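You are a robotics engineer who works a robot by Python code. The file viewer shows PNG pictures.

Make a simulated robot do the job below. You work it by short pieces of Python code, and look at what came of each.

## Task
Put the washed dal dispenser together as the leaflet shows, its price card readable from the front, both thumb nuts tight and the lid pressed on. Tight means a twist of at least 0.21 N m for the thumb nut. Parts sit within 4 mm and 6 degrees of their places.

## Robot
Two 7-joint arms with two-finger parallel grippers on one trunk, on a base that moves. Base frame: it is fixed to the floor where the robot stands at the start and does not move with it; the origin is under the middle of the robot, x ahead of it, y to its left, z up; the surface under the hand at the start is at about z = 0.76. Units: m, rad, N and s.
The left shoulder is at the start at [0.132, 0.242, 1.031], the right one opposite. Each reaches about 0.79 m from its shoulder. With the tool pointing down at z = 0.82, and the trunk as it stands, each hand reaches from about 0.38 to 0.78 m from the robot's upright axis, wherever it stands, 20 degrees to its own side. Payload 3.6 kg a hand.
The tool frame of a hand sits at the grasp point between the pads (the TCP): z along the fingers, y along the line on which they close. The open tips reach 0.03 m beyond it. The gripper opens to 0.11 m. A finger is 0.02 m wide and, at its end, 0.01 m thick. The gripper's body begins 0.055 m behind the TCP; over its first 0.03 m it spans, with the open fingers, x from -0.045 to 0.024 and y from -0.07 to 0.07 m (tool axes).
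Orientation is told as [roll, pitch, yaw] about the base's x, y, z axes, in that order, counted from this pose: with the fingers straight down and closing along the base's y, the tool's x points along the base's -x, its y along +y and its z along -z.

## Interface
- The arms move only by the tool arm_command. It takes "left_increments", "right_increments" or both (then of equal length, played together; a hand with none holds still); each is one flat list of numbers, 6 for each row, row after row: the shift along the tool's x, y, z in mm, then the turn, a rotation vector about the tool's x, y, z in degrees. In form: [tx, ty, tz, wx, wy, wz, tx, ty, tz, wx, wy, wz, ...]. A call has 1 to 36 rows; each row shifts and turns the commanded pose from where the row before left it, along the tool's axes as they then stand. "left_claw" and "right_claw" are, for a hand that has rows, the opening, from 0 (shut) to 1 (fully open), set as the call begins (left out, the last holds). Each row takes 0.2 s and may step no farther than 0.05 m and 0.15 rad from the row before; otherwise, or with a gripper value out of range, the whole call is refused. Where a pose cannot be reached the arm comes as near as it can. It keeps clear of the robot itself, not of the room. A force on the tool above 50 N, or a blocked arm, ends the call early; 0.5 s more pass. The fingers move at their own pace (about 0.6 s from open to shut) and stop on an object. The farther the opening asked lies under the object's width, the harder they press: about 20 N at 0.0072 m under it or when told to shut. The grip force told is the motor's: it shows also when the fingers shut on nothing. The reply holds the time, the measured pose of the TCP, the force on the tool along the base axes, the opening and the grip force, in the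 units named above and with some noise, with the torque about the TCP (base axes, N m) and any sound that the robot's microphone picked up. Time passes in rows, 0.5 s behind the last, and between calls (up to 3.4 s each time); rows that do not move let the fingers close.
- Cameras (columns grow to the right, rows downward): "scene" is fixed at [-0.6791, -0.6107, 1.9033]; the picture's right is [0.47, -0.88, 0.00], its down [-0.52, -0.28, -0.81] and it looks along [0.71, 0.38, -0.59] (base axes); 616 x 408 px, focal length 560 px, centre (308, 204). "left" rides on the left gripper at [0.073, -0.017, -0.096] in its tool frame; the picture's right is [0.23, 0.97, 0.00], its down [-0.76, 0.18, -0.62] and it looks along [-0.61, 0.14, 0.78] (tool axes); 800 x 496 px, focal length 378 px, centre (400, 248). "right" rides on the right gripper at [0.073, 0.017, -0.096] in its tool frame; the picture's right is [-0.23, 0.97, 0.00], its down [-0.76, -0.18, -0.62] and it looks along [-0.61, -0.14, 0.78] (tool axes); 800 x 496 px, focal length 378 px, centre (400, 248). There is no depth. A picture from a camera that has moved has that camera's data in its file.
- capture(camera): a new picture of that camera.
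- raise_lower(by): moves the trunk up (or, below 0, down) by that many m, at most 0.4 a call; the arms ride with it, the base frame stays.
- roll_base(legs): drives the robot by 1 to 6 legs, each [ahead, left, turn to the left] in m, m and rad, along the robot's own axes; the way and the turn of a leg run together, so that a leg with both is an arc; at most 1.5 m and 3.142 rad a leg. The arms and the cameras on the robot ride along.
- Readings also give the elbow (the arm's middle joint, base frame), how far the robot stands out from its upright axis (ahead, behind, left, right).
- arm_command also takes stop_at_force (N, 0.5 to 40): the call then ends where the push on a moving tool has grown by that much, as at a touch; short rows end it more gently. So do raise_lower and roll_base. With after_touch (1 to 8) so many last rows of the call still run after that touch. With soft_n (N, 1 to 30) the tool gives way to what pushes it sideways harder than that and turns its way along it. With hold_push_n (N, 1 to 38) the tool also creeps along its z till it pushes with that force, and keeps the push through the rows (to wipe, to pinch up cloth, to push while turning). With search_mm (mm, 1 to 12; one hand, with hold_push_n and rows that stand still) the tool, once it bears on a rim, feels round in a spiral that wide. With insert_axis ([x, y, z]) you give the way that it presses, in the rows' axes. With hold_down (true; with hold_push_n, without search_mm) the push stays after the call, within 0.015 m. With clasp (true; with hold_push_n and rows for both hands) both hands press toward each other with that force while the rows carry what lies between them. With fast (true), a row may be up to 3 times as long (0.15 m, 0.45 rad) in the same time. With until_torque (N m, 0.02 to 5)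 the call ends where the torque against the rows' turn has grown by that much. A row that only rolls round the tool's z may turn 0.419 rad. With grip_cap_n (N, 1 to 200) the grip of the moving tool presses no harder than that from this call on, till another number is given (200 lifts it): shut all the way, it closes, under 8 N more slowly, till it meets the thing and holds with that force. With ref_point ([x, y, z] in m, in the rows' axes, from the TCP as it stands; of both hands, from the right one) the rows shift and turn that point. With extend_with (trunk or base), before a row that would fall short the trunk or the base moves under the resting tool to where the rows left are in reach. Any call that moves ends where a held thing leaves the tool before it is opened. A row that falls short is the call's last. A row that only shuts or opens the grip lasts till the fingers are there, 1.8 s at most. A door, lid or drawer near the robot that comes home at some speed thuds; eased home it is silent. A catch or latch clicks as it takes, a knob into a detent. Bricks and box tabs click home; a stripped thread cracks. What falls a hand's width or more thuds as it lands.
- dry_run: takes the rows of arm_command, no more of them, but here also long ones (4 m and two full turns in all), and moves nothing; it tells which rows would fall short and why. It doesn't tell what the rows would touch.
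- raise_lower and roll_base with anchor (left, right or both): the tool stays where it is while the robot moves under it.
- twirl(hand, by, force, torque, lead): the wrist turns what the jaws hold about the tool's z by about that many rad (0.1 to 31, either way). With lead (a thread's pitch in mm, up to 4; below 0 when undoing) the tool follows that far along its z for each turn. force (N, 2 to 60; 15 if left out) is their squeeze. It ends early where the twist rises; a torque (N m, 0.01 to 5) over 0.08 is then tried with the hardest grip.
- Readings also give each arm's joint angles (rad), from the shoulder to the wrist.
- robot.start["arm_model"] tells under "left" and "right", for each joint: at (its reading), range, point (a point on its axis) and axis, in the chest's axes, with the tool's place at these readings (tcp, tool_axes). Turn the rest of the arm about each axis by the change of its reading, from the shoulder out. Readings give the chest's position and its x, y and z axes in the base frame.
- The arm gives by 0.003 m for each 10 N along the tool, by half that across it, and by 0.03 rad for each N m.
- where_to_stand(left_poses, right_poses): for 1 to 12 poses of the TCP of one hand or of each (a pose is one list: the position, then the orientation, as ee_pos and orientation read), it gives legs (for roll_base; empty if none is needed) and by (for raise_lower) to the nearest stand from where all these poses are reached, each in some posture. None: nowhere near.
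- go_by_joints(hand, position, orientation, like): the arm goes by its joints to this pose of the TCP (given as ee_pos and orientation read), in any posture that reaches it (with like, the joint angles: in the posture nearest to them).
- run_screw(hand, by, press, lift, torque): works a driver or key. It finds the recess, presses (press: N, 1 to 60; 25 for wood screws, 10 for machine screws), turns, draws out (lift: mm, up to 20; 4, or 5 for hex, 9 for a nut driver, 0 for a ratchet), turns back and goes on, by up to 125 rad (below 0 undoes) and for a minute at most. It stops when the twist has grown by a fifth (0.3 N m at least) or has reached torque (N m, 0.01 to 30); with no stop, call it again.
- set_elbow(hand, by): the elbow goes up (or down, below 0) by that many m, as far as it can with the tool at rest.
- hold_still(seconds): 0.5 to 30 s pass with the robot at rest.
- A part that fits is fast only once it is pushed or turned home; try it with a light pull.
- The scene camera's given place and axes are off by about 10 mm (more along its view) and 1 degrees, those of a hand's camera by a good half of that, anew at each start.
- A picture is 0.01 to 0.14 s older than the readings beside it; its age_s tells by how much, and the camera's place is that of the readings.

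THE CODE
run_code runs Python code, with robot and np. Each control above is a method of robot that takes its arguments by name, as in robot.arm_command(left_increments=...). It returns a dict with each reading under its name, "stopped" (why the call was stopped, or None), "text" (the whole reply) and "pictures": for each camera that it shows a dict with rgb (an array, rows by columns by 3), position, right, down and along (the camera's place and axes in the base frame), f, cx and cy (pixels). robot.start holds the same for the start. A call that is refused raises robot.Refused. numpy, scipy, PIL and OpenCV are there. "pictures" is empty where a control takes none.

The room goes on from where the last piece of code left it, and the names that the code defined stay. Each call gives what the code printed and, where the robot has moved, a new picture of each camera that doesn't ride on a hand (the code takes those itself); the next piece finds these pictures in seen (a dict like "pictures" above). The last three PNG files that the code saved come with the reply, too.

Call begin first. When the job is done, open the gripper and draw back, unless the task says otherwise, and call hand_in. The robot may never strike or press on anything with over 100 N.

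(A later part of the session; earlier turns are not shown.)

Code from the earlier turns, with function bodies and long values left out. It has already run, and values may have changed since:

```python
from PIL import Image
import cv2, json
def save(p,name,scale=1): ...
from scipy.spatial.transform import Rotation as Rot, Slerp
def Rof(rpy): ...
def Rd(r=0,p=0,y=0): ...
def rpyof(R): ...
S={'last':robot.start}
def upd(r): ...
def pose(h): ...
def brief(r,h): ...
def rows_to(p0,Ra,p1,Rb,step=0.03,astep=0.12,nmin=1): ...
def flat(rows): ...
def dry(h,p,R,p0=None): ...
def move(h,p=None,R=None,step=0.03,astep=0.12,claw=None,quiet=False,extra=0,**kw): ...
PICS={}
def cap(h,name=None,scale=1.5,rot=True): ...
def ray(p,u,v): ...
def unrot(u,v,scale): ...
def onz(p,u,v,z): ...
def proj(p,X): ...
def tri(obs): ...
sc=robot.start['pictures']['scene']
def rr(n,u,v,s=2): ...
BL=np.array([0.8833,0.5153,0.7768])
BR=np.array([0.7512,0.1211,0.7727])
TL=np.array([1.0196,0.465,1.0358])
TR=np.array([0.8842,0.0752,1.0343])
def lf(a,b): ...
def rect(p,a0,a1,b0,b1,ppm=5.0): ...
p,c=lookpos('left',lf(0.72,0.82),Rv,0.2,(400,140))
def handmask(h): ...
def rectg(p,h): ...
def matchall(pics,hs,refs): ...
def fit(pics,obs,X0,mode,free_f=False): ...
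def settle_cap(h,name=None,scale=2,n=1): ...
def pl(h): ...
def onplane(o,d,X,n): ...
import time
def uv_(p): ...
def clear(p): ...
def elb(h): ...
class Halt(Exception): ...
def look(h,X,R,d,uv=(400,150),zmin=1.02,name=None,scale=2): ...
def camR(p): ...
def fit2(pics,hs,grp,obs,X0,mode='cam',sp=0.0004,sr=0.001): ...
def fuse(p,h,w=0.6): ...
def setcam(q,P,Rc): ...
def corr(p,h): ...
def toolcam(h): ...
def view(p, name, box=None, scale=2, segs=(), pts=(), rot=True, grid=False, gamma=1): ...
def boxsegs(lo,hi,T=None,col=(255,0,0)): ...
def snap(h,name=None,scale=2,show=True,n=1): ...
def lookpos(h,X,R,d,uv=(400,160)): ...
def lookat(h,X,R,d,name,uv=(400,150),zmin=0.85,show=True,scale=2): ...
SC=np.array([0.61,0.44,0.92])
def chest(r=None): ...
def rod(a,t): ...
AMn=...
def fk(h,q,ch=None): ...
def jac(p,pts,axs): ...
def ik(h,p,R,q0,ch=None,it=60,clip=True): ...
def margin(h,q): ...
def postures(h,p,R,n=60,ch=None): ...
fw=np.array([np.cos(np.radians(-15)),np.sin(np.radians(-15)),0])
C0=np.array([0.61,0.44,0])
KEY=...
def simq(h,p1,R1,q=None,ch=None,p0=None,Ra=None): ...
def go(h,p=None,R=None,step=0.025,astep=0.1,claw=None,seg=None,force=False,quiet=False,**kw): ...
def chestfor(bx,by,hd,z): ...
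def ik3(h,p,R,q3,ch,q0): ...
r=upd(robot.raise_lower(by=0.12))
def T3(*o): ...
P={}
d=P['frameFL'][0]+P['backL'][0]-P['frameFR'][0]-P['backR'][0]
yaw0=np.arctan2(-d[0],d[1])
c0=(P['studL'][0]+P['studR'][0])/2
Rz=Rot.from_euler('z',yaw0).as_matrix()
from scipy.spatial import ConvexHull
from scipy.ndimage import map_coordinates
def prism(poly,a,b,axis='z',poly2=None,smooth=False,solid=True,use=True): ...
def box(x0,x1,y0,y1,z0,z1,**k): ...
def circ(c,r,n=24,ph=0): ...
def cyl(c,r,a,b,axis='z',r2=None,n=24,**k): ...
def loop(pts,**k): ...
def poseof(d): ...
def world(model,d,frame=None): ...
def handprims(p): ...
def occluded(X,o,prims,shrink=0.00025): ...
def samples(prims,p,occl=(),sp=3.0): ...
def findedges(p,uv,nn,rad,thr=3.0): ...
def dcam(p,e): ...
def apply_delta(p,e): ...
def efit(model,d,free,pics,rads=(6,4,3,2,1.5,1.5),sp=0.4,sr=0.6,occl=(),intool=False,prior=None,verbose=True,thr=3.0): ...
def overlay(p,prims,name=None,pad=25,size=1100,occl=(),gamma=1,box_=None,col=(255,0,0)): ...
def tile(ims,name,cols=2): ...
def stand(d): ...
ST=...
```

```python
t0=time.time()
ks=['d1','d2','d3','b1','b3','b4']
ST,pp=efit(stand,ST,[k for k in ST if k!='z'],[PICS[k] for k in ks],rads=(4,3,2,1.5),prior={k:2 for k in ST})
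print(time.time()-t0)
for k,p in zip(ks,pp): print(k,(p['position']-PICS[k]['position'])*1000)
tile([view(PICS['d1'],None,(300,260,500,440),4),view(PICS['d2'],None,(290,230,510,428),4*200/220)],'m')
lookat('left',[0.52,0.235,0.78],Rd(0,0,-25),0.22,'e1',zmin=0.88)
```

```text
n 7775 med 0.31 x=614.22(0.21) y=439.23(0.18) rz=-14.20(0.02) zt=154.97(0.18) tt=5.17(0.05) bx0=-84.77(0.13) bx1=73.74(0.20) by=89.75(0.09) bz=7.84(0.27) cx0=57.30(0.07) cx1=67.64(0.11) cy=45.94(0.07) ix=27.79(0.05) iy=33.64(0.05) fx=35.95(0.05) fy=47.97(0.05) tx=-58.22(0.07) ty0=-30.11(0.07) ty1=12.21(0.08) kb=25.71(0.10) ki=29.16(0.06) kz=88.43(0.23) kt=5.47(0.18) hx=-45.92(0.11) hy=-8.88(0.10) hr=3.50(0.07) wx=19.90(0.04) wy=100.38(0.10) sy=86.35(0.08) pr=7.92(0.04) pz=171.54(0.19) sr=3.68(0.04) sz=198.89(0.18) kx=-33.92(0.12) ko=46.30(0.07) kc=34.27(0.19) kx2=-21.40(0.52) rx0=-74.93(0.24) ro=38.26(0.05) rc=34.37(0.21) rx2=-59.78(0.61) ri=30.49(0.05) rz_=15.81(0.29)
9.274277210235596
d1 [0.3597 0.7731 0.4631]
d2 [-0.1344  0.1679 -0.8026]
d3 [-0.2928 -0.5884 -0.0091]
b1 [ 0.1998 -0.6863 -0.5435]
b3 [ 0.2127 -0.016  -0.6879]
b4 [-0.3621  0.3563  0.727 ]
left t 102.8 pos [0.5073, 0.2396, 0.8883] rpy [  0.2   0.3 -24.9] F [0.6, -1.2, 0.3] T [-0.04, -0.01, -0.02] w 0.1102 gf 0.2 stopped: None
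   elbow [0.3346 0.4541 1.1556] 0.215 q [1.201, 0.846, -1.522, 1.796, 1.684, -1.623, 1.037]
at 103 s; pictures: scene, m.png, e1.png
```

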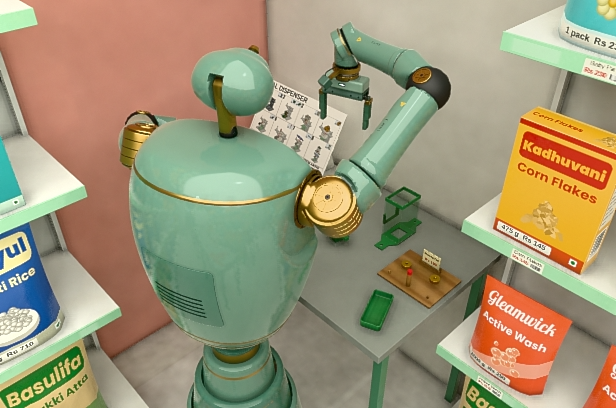

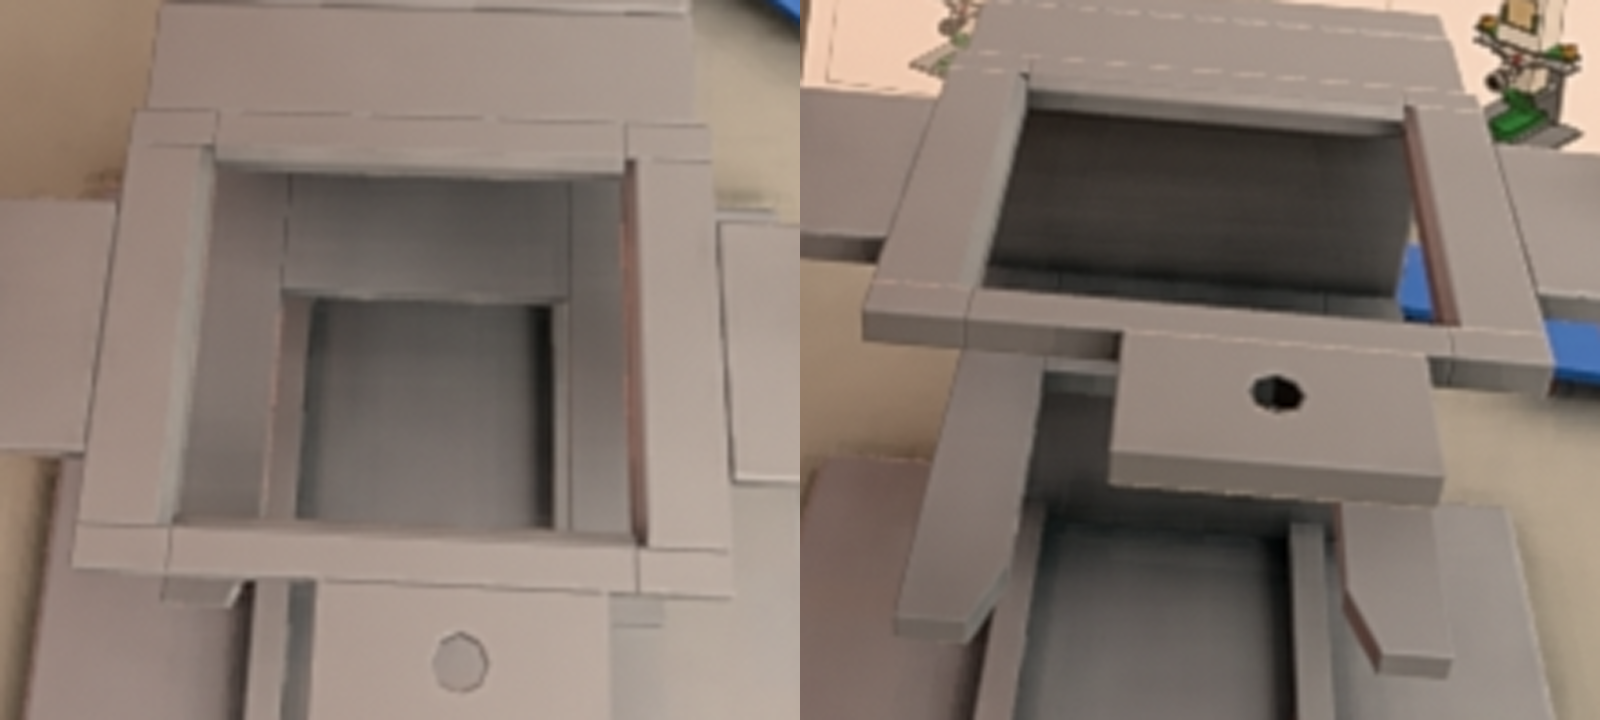

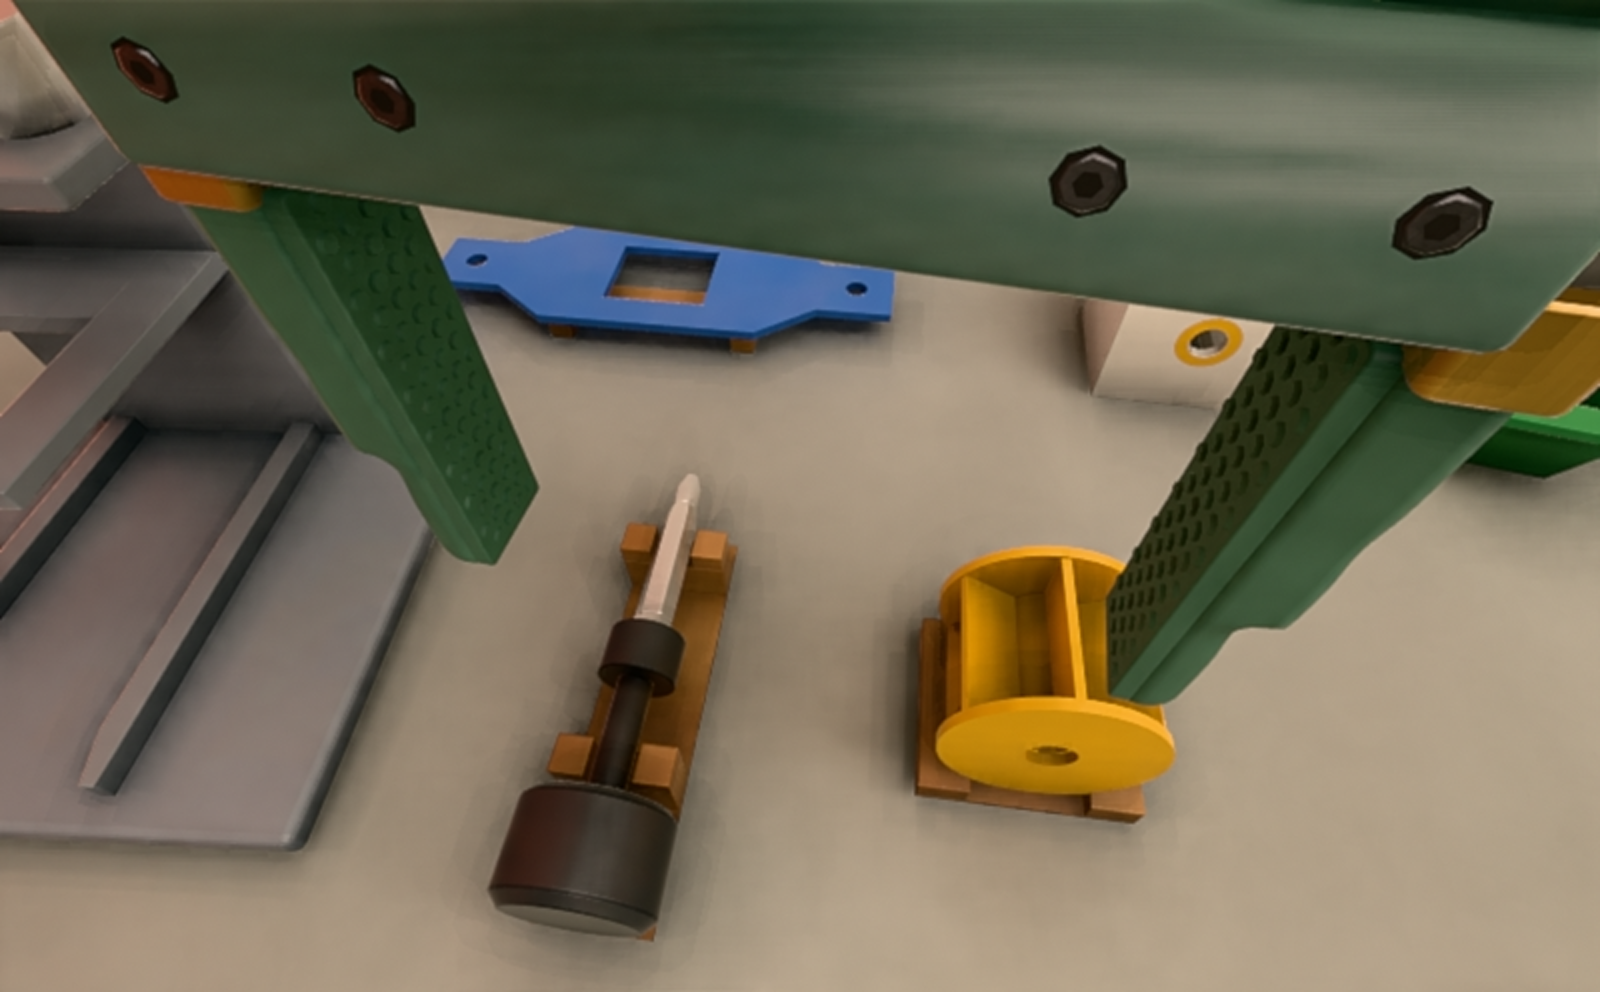

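```python
OBS={'stand':world(stand,ST),'table':world(lambda d:[box(302,860,-263,831,735,760)],dict(x=0,y=0,z=0,rz=-18.5)),
 'leaflet':[dict(V=np.array([BL,BR,TL,TR,TL*[1,1,0]+[0,0,.76],TR*[1,1,0]+[0,0,.76]]),solid=True)],
 'hopper':world(lambda d:[box(-50,50,-45,45,0,135)],dict(x=684,y=-211,z=760,rz=-18)),
 'housing':world(lambda d:[box(-30,30,-42,42,0,75)],dict(x=655,y=70,z=760,rz=-18))}
def gridbox(x0,x1,y0,y1,z0,z1,s=8):
    g=np.stack(np.meshgrid(*[np.linspace(a,b,max(2,int(abs(b-a)/s)+1)) for a,b in((x0,x1),(y0,y1),(z0,z1))],indexing='ij'),-1)
    m=np.ones(g.shape[:3],bool);m[1:-1,1:-1,1:-1]=False;return g[m]
def handpts(h,w,fingers=True):
    w=w*500;sy=-1 if h=='left' else 1
    P_=[gridbox(-45,24,-70,70,-85,-55),gridbox(-45,40,-70,70,-140,-85,12),gridbox(55,97,sy*17-22,sy*17+22,-125,-78),gridbox(-42,42,-42,42,-240,-140,16)]
    if fingers:
        for s in(1,-1): P_+=[gridbox(-10,10,s*w,s*(w+10),14,30,5),gridbox(-10,10,s*w,s*(w+16),-55,12,7)]
    return np.vstack(P_)/1000
def dist(X,prims):
    best=np.full(len(X),9.)
    for pr in prims:
        if not pr['solid']: continue
        if 'E' not in pr: pr['E']=ConvexHull(pr['V']).equations
        best=np.minimum(best,(X@pr['E'][:,:3].T+pr['E'][:,3]).max(1))
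    return best
def pathclear(h,p1,R1,p0=None,Ra=None,w=None,skip=(),fingers=True,extra=None):
    if p0 is None: p0,Ra=pose(h)
    Pn=handpts(h,S['last'][h+'_grip_width'] if w is None else w,fingers)
    if extra is not None: Pn=np.vstack([Pn,extra])
    rv=Rot.from_matrix(Ra.T@R1).as_rotvec();n=max(1,int(max(np.linalg.norm(p1-p0)/0.01,np.linalg.norm(rv)/0.06)));out={}
    X=np.vstack([p0+(p1-p0)*i/n+Pn@(Ra@Rot.from_rotvec(rv*i/n).as_matrix()).T for i in range(1,n+1)])
    for k,pr in OBS.items():
        if k not in skip:
            d=dist(X,pr);j=d.argmin();out[k]=(round(float(d[j])*1000,1),(Pn[j%len(Pn)]*1000).round().tolist())
    return out
go0=go
def go(h,p=None,R=None,minc=8,skip=(),held=None,**kw):
    a,b=pose(h);p=a if p is None else np.array(p,float);R=b if R is None else R
    w=max(S['last'][h+'_grip_width'],(kw.get('claw') or 0)*0.11) if held is None else None
    c=pathclear(h,p,R,w=w,skip=skip,extra=held);k=min(c,key=lambda k:c[k][0])
    if c[k][0]<minc: raise Halt('hand near %s %s'%(k,c[k]))
    return go0(h,p,R,**kw)
print(pathclear('left',*pose('left')))
go('left',[0.47,0.2,0.90],Rd(0,0,-20))
lookat('left',[0.505,0.175,0.79],Rd(0,-35,-25),0.19,'e2',zmin=0.85,uv=(400,120))
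lookat('left',[0.51,0.22,0.79],Rd(0,15,-25),0.22,'e3',zmin=0.85,uv=(400,150))
```

```text
{'stand': (46.1, [24.0, 70.0, -55.0]), 'table': (98.3, [-10.0, -65.0, 30.0]), 'leaflet': (262.2, [-10.0, 65.0, 30.0]), 'hopper': (253.6, [-45.0, -70.0, -140.0]), 'housing': (113.2, [-45.0, 45.0, -55.0])}
left t 104.3 pos [0.4683, 0.1977, 0.9004] rpy [ -0.2  -0.1 -19.9] F [-0.3, 0.4, -0.5] T [-0.03, 0.01, -0.01] w 0.1102 gf 0.0 stopped: None
   elbow [0.3345 0.4504 1.1523] 0.215 q [1.215, 0.822, -1.562, 1.965, 1.67, -1.67, 1.337]
left t 107.2 pos [0.4682, 0.1978, 0.8695] rpy [  0.2 -35.1 -25.2] F [-0.6, -0.4, 0.0] T [0.0, -0.02, 0.0] w 0.1102 gf 0.1 stopped: None
   elbow [0.2531 0.4914 1.116 ] 0.118 q [0.84, 1.025, -1.484, 2.164, 0.614, -1.084, 1.316]
left t 111.9 pos [0.5211, 0.2104, 0.8995] rpy [ -0.3  15.2 -25.1] F [-0.8, 1.1, -0.2] T [0.02, -0.02, 0.02] w 0.1102 gf 0.1 stopped: None
   elbow [0.3814 0.3968 1.164 ] 0.277 q [1.337, 0.618, -1.635, 1.515, 2.037, -1.866, 1.08]
at 112 s; pictures: scene, e2.png, e3.png
```

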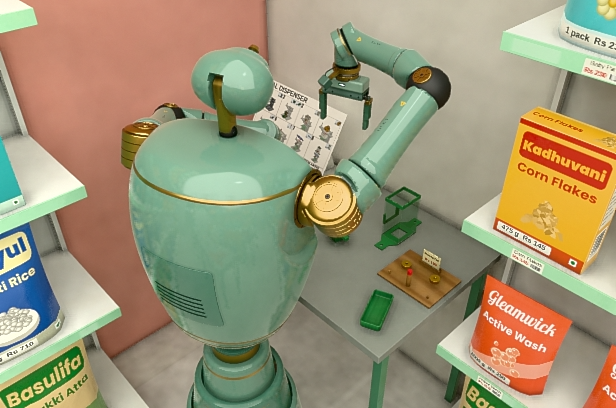

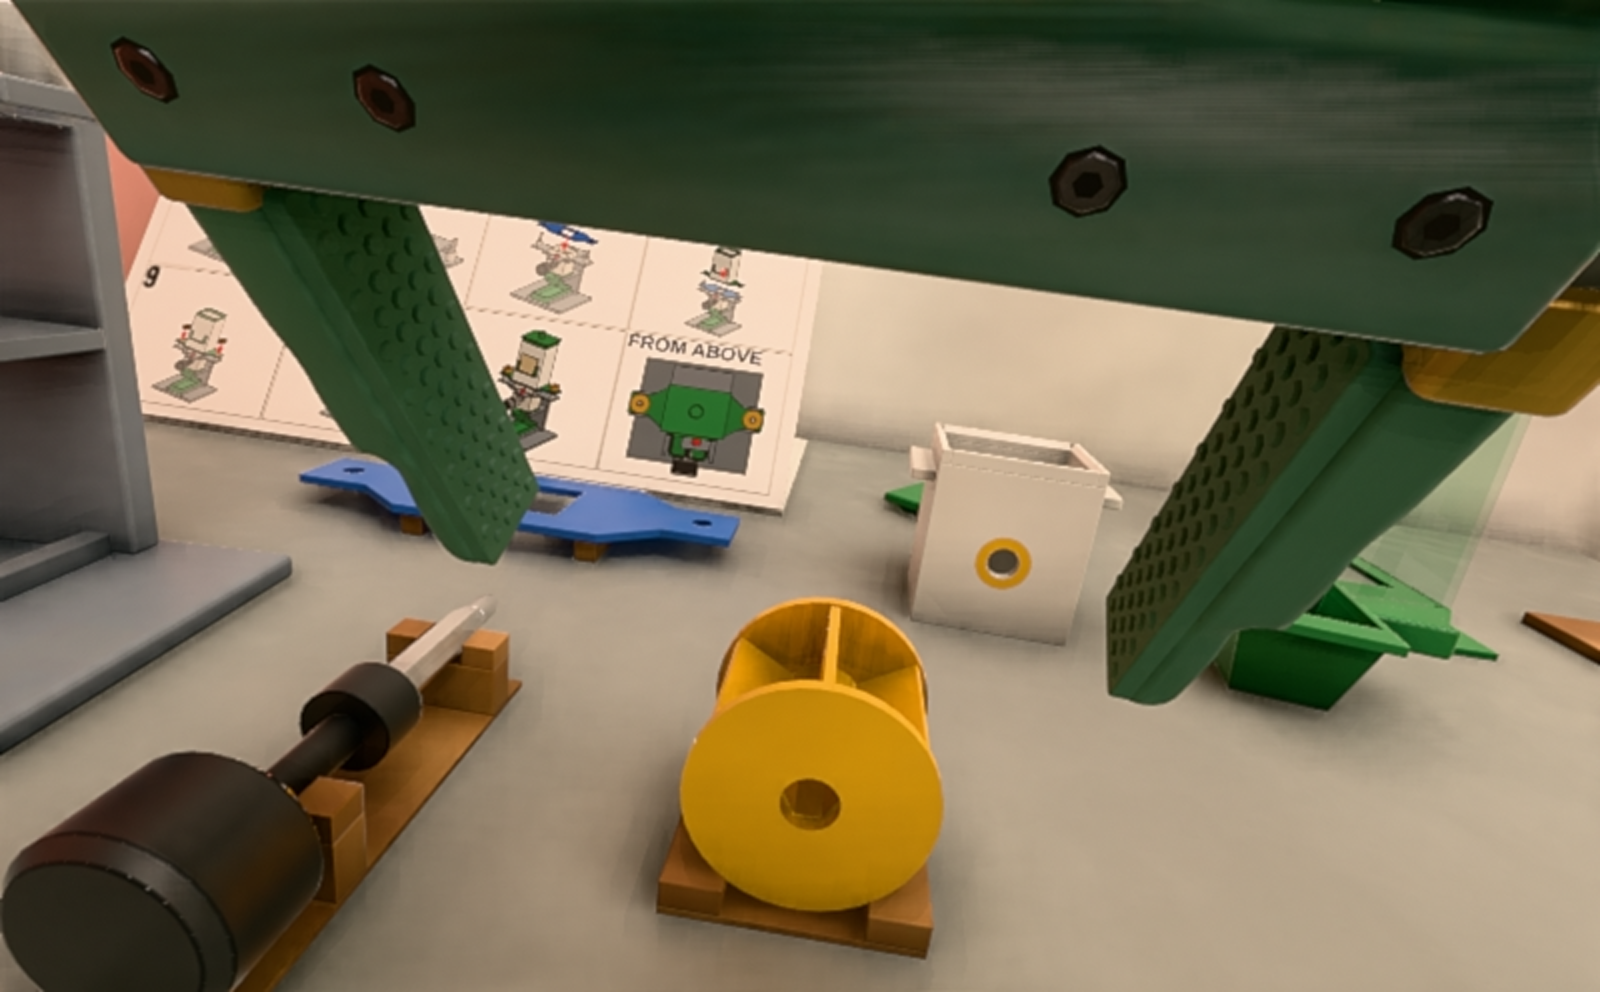

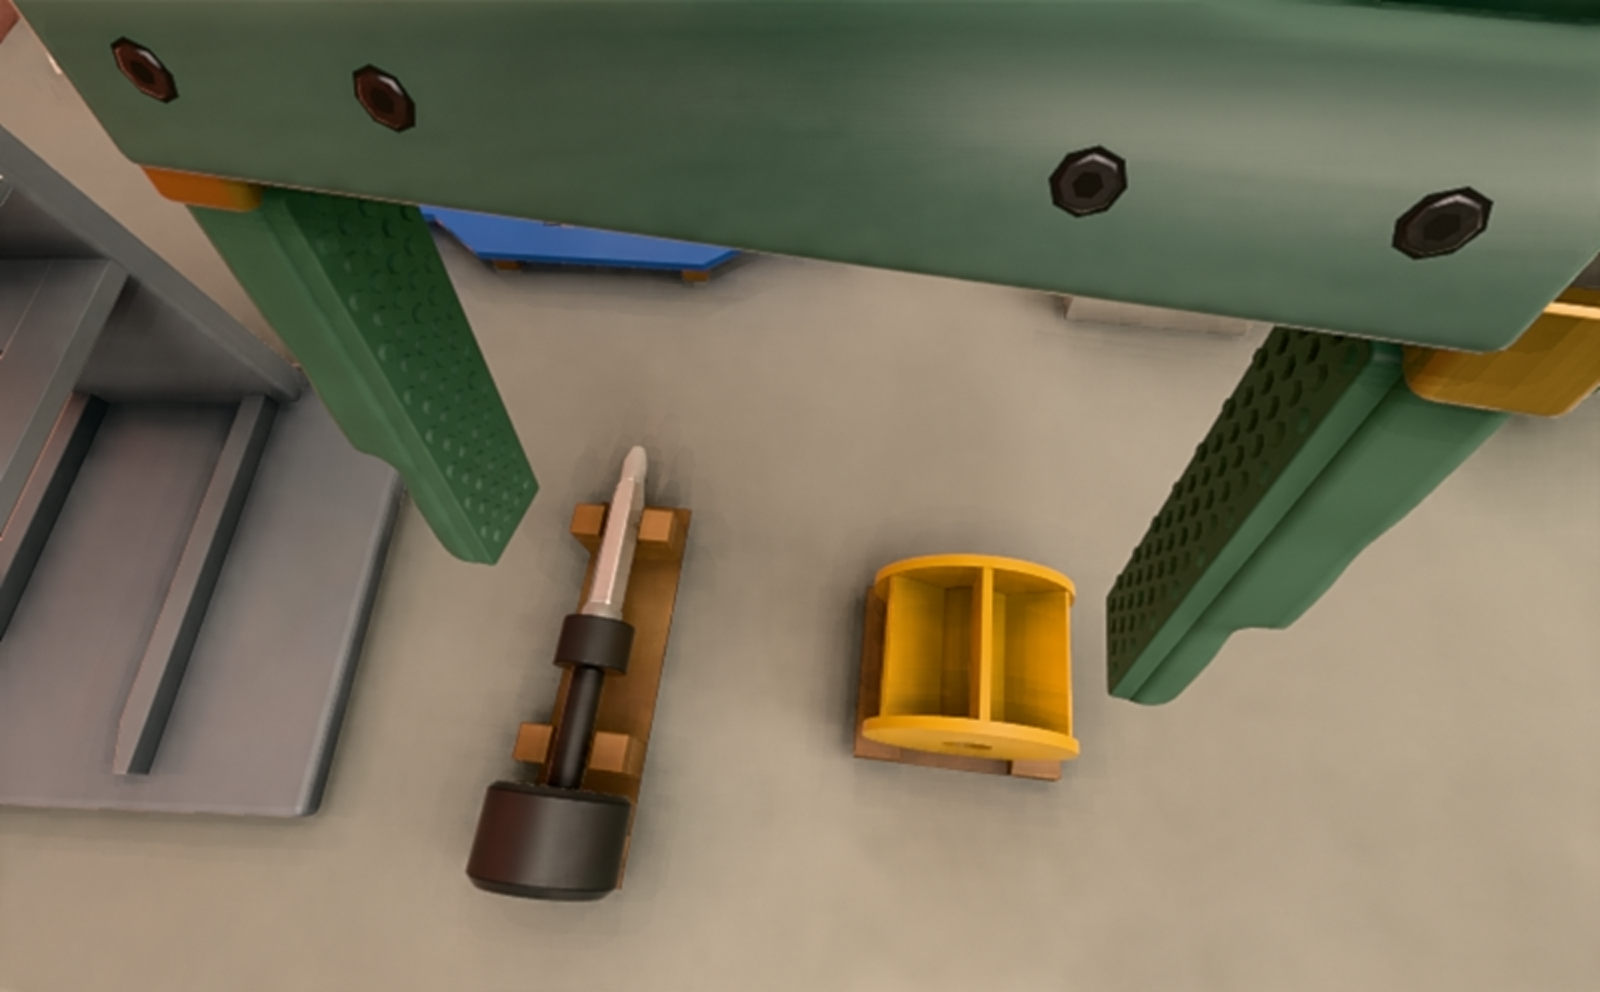

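```python
go('right',[0.45,-0.22,1.10],Rd(0,0,0))
r=upd(robot.raise_lower(by=-0.08));print(r['stopped'],r['chest position'],elb('left'),elb('right'),pose('left')[0]) if False else None
```

```text
right t 119.0 pos [0.4495, -0.2196, 1.1003] rpy [ 0.1  0.  -0.1] F [0.0, -0.2, 0.1] T [-0.02, 0.0, -0.02] w 0.1102 gf 0.0 stopped: None
   elbow [ 0.3175 -0.474   1.3429] 0.099 q [2.143, 0.911, -2.004, 2.187, -1.848, 1.637, -2.443]
at 121 s; pictures: scene
```

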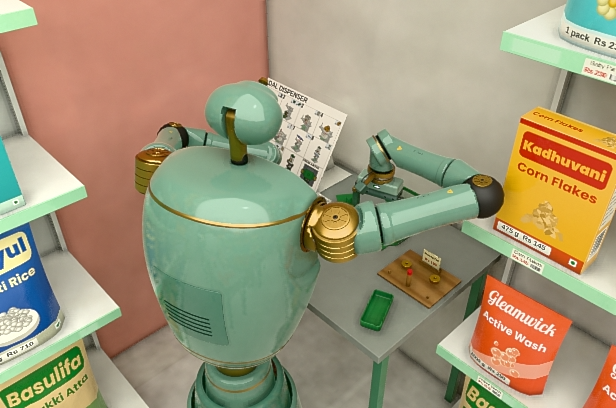

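```python
print(S['last']['text']);print(elb('left'),elb('right'))
p=cap('left');q=corr(p,'left');view(q,'x1',scale=1.6)
a=view(sc,None,(440,90,616,290),4,rot=False);b=view(seen['scene'],None,(440,90,616,290),4,rot=False);tile([a,b],'m')
```

```text
time_s: 120.5
left_ee_pos: [0.5212, 0.2089, 0.8222]
left_orientation: [-0.02, 0.262, -0.44]
left_force: [-3.6, -2.0, 5.9]
left_torque: [-0.31, 0.21, -0.04]
left_grip_width: 0.1102
left_grasp_force: 0.0
left_joint angles: [1.438, 0.667, -1.693, 1.628, 2.044, -1.812, 1.115]
left_elbow: [0.3987, 0.4117, 1.0941]
right_ee_pos: [0.449, -0.221, 1.0209]
right_orientation: [0.0, 0.005, -0.004]
right_force: [0.6, 1.4, -0.3]
right_torque: [0.02, 0.01, -0.01]
right_grip_width: 0.1102
right_grasp_force: 0.2
right_joint angles: [2.028, 0.977, -1.766, 2.269, -1.977, 1.826, -2.449]
right_elbow: [0.3387, -0.4863, 1.2232]
trunk travel left (down, up): [-0.288, 0.475]
robot x, y, heading: [0.0696, -0.0007, -0.001]
stands out: [0.551, 0.303, 0.48, 0.551]
chest position: [0.126, -0.0006, 1.1742]
chest axes: [[0.9875, -0.0026, -0.1573], [0.0028, 1.0, 0.0008], [0.1573, -0.0012, 0.9875]]
stops so far: 1
(array([0.3987, 0.4117, 1.0941]), np.float64(0.2776115016537696)) (array([ 0.3387, -0.4863,  1.2232]), np.float64(0.07449752357186401))
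at 121 s; pictures: x1.png, m.png
```

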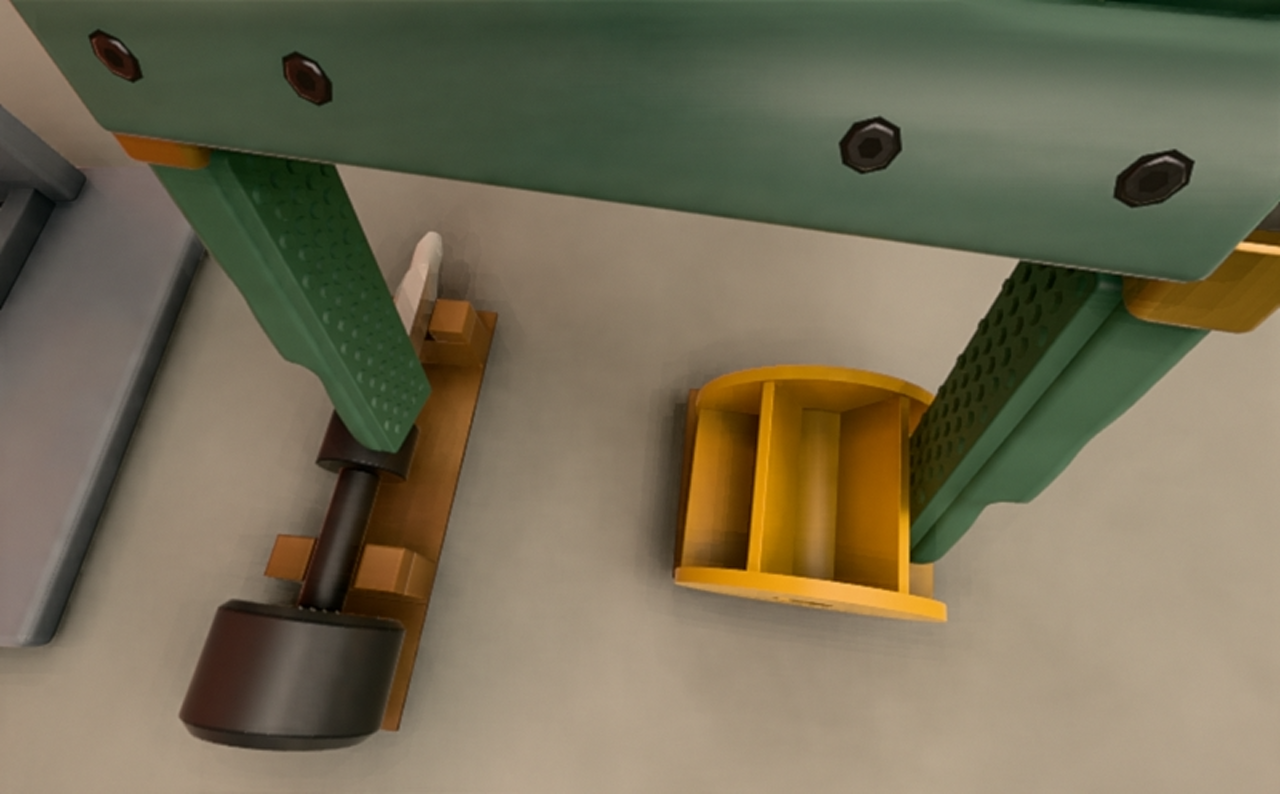

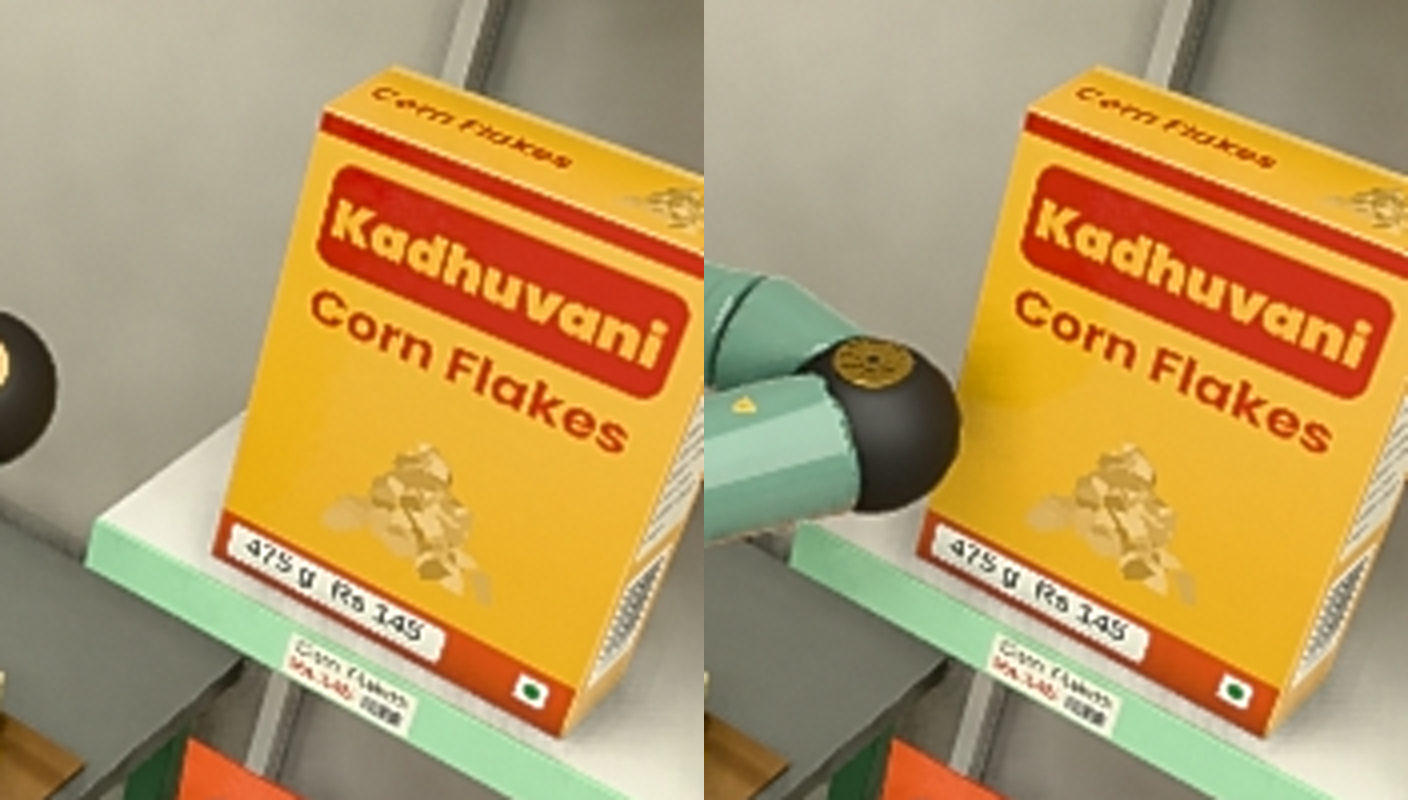

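```python
r=upd(robot.raise_lower(by=0.08));brief(r,'left');print(elb('left'),elb('right'),r['chest position'])
snap('left','e4',n=3,show=False)
tile([view(PICS['e3'],None,(200,180,600,480),2),view(PICS['e4'],None,(200,180,600,480),2)],'m')
go('right',[0.45,-0.12,1.10],Rd(0,0,0))
```

```text
left t 122.2 pos [0.5227, 0.2109, 0.8992] rpy [ -0.1  14.8 -24.9] F [0.2, 0.0, -0.2] T [-0.01, 0.02, -0.01] w 0.1102 gf 0.1 stopped: None
(array([0.3852, 0.3942, 1.1764]), np.float64(0.2852523523939835)) (array([ 0.3221, -0.4796,  1.2927]), np.float64(0.09236563744620102)) [0.1044, -0.0004, 1.2555]
Traceback (most recent call last):
  File "code33", line 5, in <module>
    go('right',[0.45,-0.12,1.10],Rd(0,0,0))
    ~~^^^^^^^^^^^^^^^^^^^^^^^^^^^^^^^^^^^^^
  File "code30", line 38, in go
    return go0(h,p,R,**kw)
  File "code26", line 15, in go
    if cmin<0.075 and cmin<c00-0.003: raise Halt('predicted elbow clearance %.3f'%cmin)
                                      ^^^^^^^^^^^^^^^^^^^^^^^^^^^^^^^^^^^^^^^^^^^^^^^^^
Halt: predicted elbow clearance 0.073
at 123 s; pictures: scene, m.png
```

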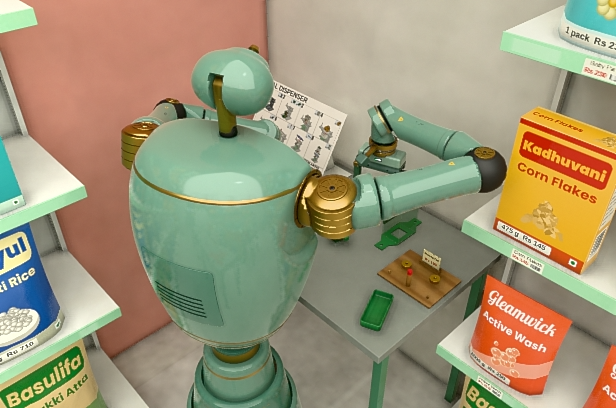

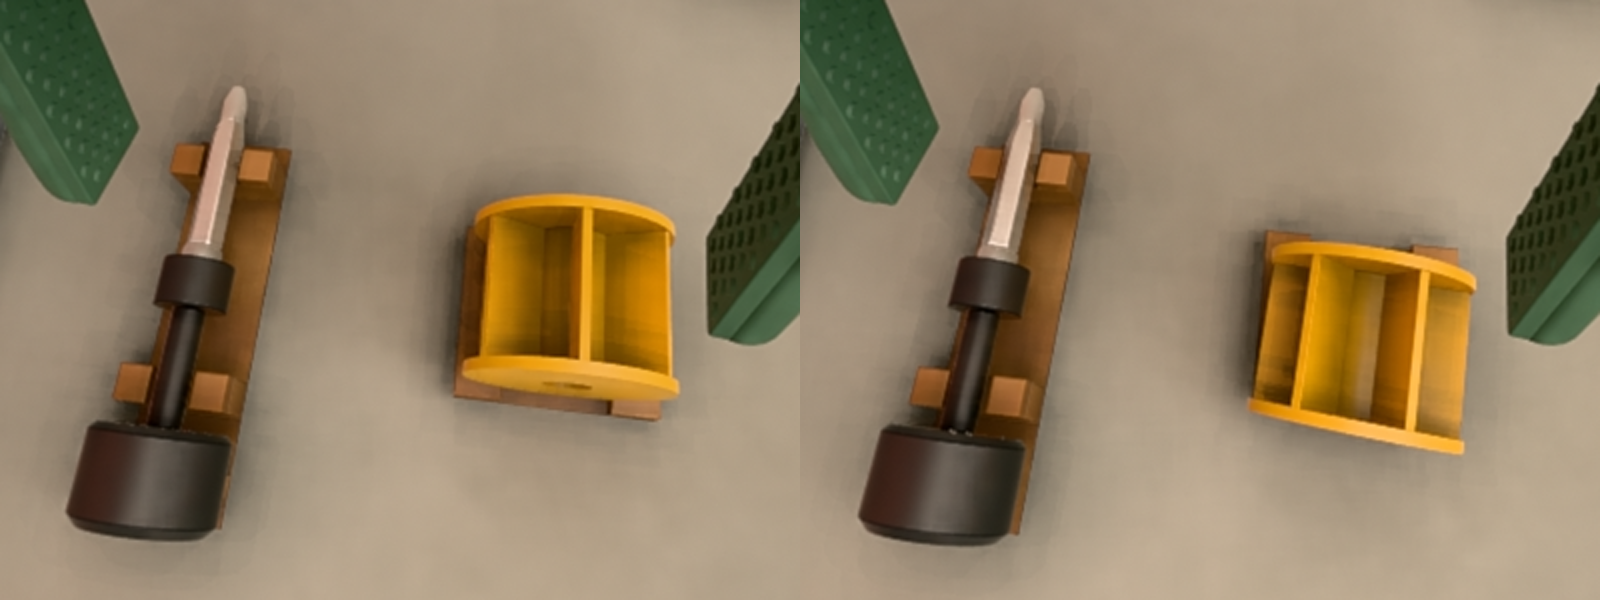

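```python
go('left',[0.50,0.26,1.02],Rd(0,0,-15))
go('right',[0.37,-0.24,1.02],Rd(0,0,0))
lookat('right',[0.345,-0.28,0.765],Rd(0,5,10),0.25,'f1',uv=(420,130),zmin=0.88)
```

```text
left t 124.3 pos [0.5004, 0.2609, 1.0206] rpy [  0.1   0.1 -15.4] F [-0.3, 0.1, -0.4] T [0.01, 0.02, 0.0] w 0.1102 gf 0.1 stopped: None
   elbow [0.3176 0.4859 1.2426] 0.237 q [1.616, 0.99, -1.651, 1.979, 2.047, -1.772, 1.278]
right t 128.3 pos [0.369, -0.241, 1.0209] rpy [0.  0.3 0.2] F [-0.6, -0.9, -0.2] T [0.02, -0.01, 0.02] w 0.1102 gf 0.1 stopped: None
   elbow [ 0.2844 -0.5116  1.2544] 0.118 q [1.709, 1.131, -1.81, 2.482, -2.241, 1.724, -2.318]
right t 131.9 pos [0.3381, -0.2843, 0.9045] rpy [ 0.3  5.  10.1] F [0.2, 0.5, -0.7] T [0.03, 0.0, -0.01] w 0.1102 gf 0.1 stopped: None
   elbow [ 0.2496 -0.526   1.2131] 0.146 q [1.452, 1.211, -2.009, 2.358, -2.443, 1.464, -2.505]
at 132 s; pictures: scene, f1.png
```

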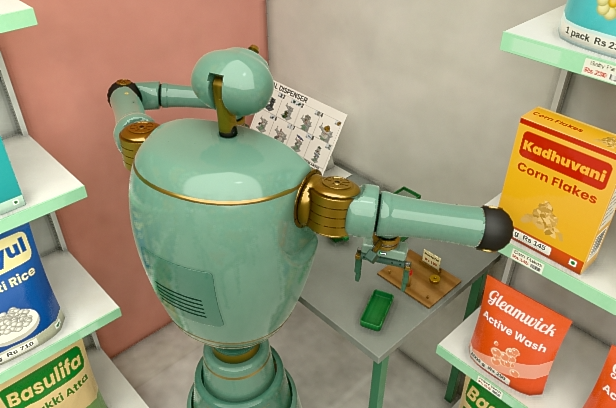

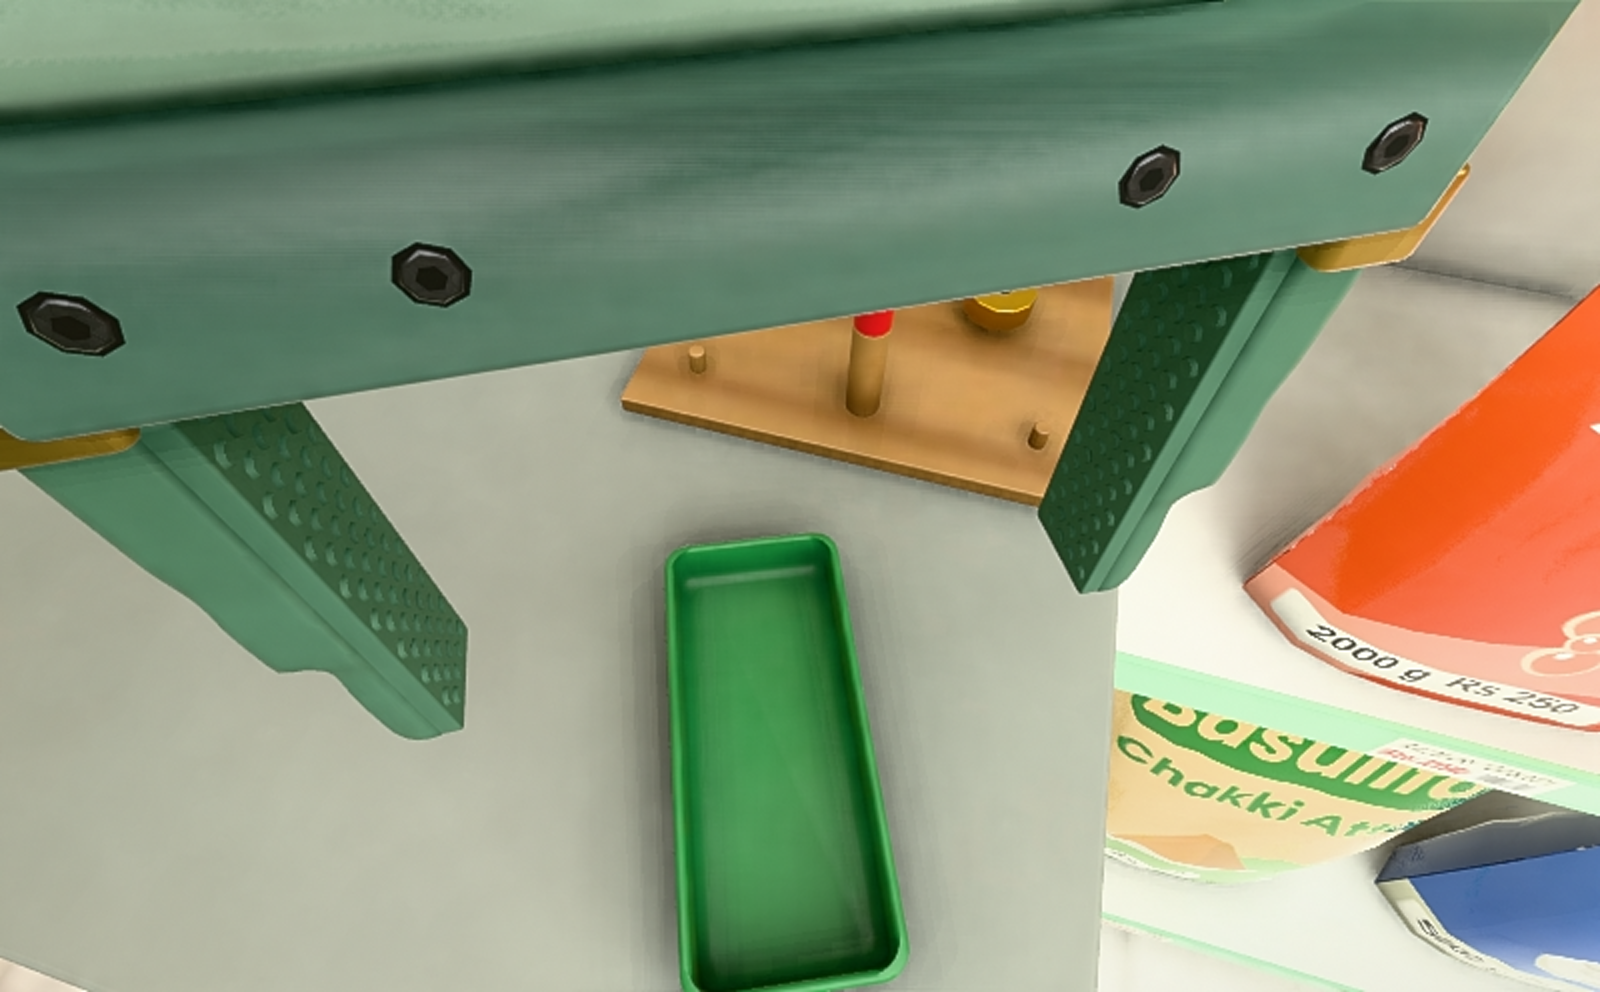

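```python
go('right',[0.34,-0.25,0.92],Rd(0,-15,-15));snap('right','f2',n=3)
for k in('c1','c2'): PICS[k]=corr(PICS[k],'right')
def rrect(a,b,r,n=4):
    o=[]
    for k,(sx,sy) in enumerate(((1,1),(-1,1),(-1,-1),(1,-1))):
        for t in np.linspace(0,np.pi/2,n)+k*np.pi/2: o.append((sx*(a-r)+r*np.cos(t),sy*(b-r)+r*np.sin(t)))
    return np.array(o)
def tray(d):
    g=type('g',(),d);q=rrect(g.a-g.t,g.b-g.t,g.r-g.t)
    return [prism(rrect(g.a,g.b,g.r),1.5,g.h,smooth=True),loop(np.c_[q,np.full(len(q),g.h)])]
A=[onz(PICS['f1'],*unrot(u,v,2),0.778) for u,v in((665,550),(835,531),(912,975))];print(A)
c=(A[0]+A[2])/2;dd=A[1]-A[2]
TRY=dict(x=c[0]*1000,y=c[1]*1000,z=760,rz=np.degrees(np.arctan2(dd[1],dd[0])),a=np.linalg.norm(dd)*500,b=np.linalg.norm(A[0]-A[1])*500,r=8,t=2,h=18);print(TRY)
TRY,pp=efit(tray,TRY,['x','y','rz','a','b','r','t','h'],[PICS[k] for k in('f1','f2','c1')])
tile([overlay(p,world(tray,TRY),size=530) for p in pp],'m',3)
```

```text
Traceback (most recent call last):
  File "code35", line 2, in <module>
    go('right',[0.34,-0.25,0.92],Rd(0,-15,-15));snap('right','f2',n=3)
    ~~^^^^^^^^^^^^^^^^^^^^^^^^^^^^^^^^^^^^^^^^^
  File "code30", line 38, in go
    return go0(h,p,R,**kw)
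  File "code26", line 13, in go
    if not t.startswith('every') and not force: raise Halt(t)
                                                ^^^^^^^^^^^^^
Halt: right hand would fall short: row 4 (row 4: joint 4, 5 at its end (1 is at the shoulder); short by 0.009 m and 0.122 rad; the last pose is in reach with the trunk moved by 0.05 m; with extend_with the robot looks for a place from which the rows are in reach)
at 132 s; pictures: scene
```

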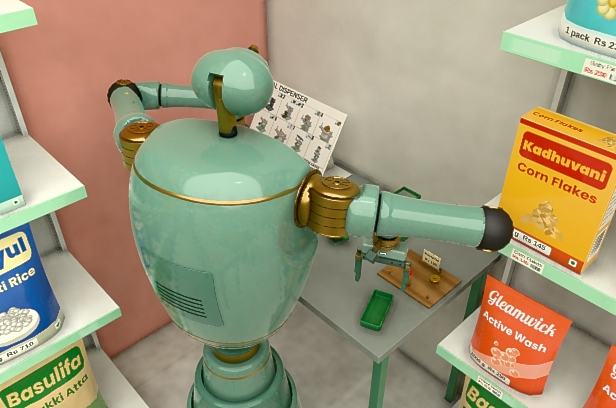

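```python
go('right',[0.375,-0.225,0.92],Rd(0,0,-20));snap('right','f2',n=3)
for k in('c1','c2'): PICS[k]=corr(PICS[k],'right')
def rrect(a,b,r,n=4):
    o=[]
    for k,(sx,sy) in enumerate(((1,1),(-1,1),(-1,-1),(1,-1))):
        for t in np.linspace(0,np.pi/2,n)+k*np.pi/2: o.append((sx*(a-r)+r*np.cos(t),sy*(b-r)+r*np.sin(t)))
    return np.array(o)
def tray(d):
    g=type('g',(),d);q=rrect(g.a-g.t,g.b-g.t,g.r-g.t)
    return [prism(rrect(g.a,g.b,g.r),1.5,g.h,smooth=True),loop(np.c_[q,np.full(len(q),g.h)])]
A=[onz(PICS['f1'],*unrot(u,v,2),0.778) for u,v in((665,550),(835,531),(912,975))];print(A)
c=(A[0]+A[2])/2;dd=A[1]-A[2]
TRY=dict(x=c[0]*1000,y=c[1]*1000,z=760,rz=np.degrees(np.arctan2(dd[1],dd[0])),a=np.linalg.norm(dd)*500,b=np.linalg.norm(A[0]-A[1])*500,r=8,t=2,h=18);print(TRY)
TRY,pp=efit(tray,TRY,['x','y','rz','a','b','r','t','h'],[PICS[k] for k in('f1','f2','c1')])
tile([overlay(p,world(tray,TRY),size=530) for p in pp],'m',3)
```

```text
right t 135.9 pos [0.3763, -0.2249, 0.9204] rpy [ -0.2  -0.1 -20.2] F [-0.1, 0.0, 0.4] T [-0.01, -0.02, -0.03] w 0.1102 gf 0.1 stopped: None
   elbow [ 0.3041 -0.4875  1.1968] 0.107 q [1.389, 1.011, -1.843, 2.334, -2.506, 1.58, -1.857]
[array([ 0.4053, -0.2493,  0.778 ]), array([ 0.4099, -0.3077,  0.778 ]), array([ 0.279 , -0.3165,  0.778 ])]
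{'x': np.float64(342.1504131766806), 'y': np.float64(-282.90435701313163), 'z': 760, 'rz': np.float64(3.828767086319789), 'a': np.float64(65.57440382933984), 'b': np.float64(29.30702551196716), 'r': 8, 't': 2, 'h': 18}
n 880 med 0.14 x=341.00(0.27) y=-282.96(0.28) rz=4.28(0.05) a=63.57(0.12) b=27.58(0.06) r=7.69(0.27) t=-0.00(0.04) h=20.63(0.33)
at 136 s; pictures: scene, f2.png, m.png
```

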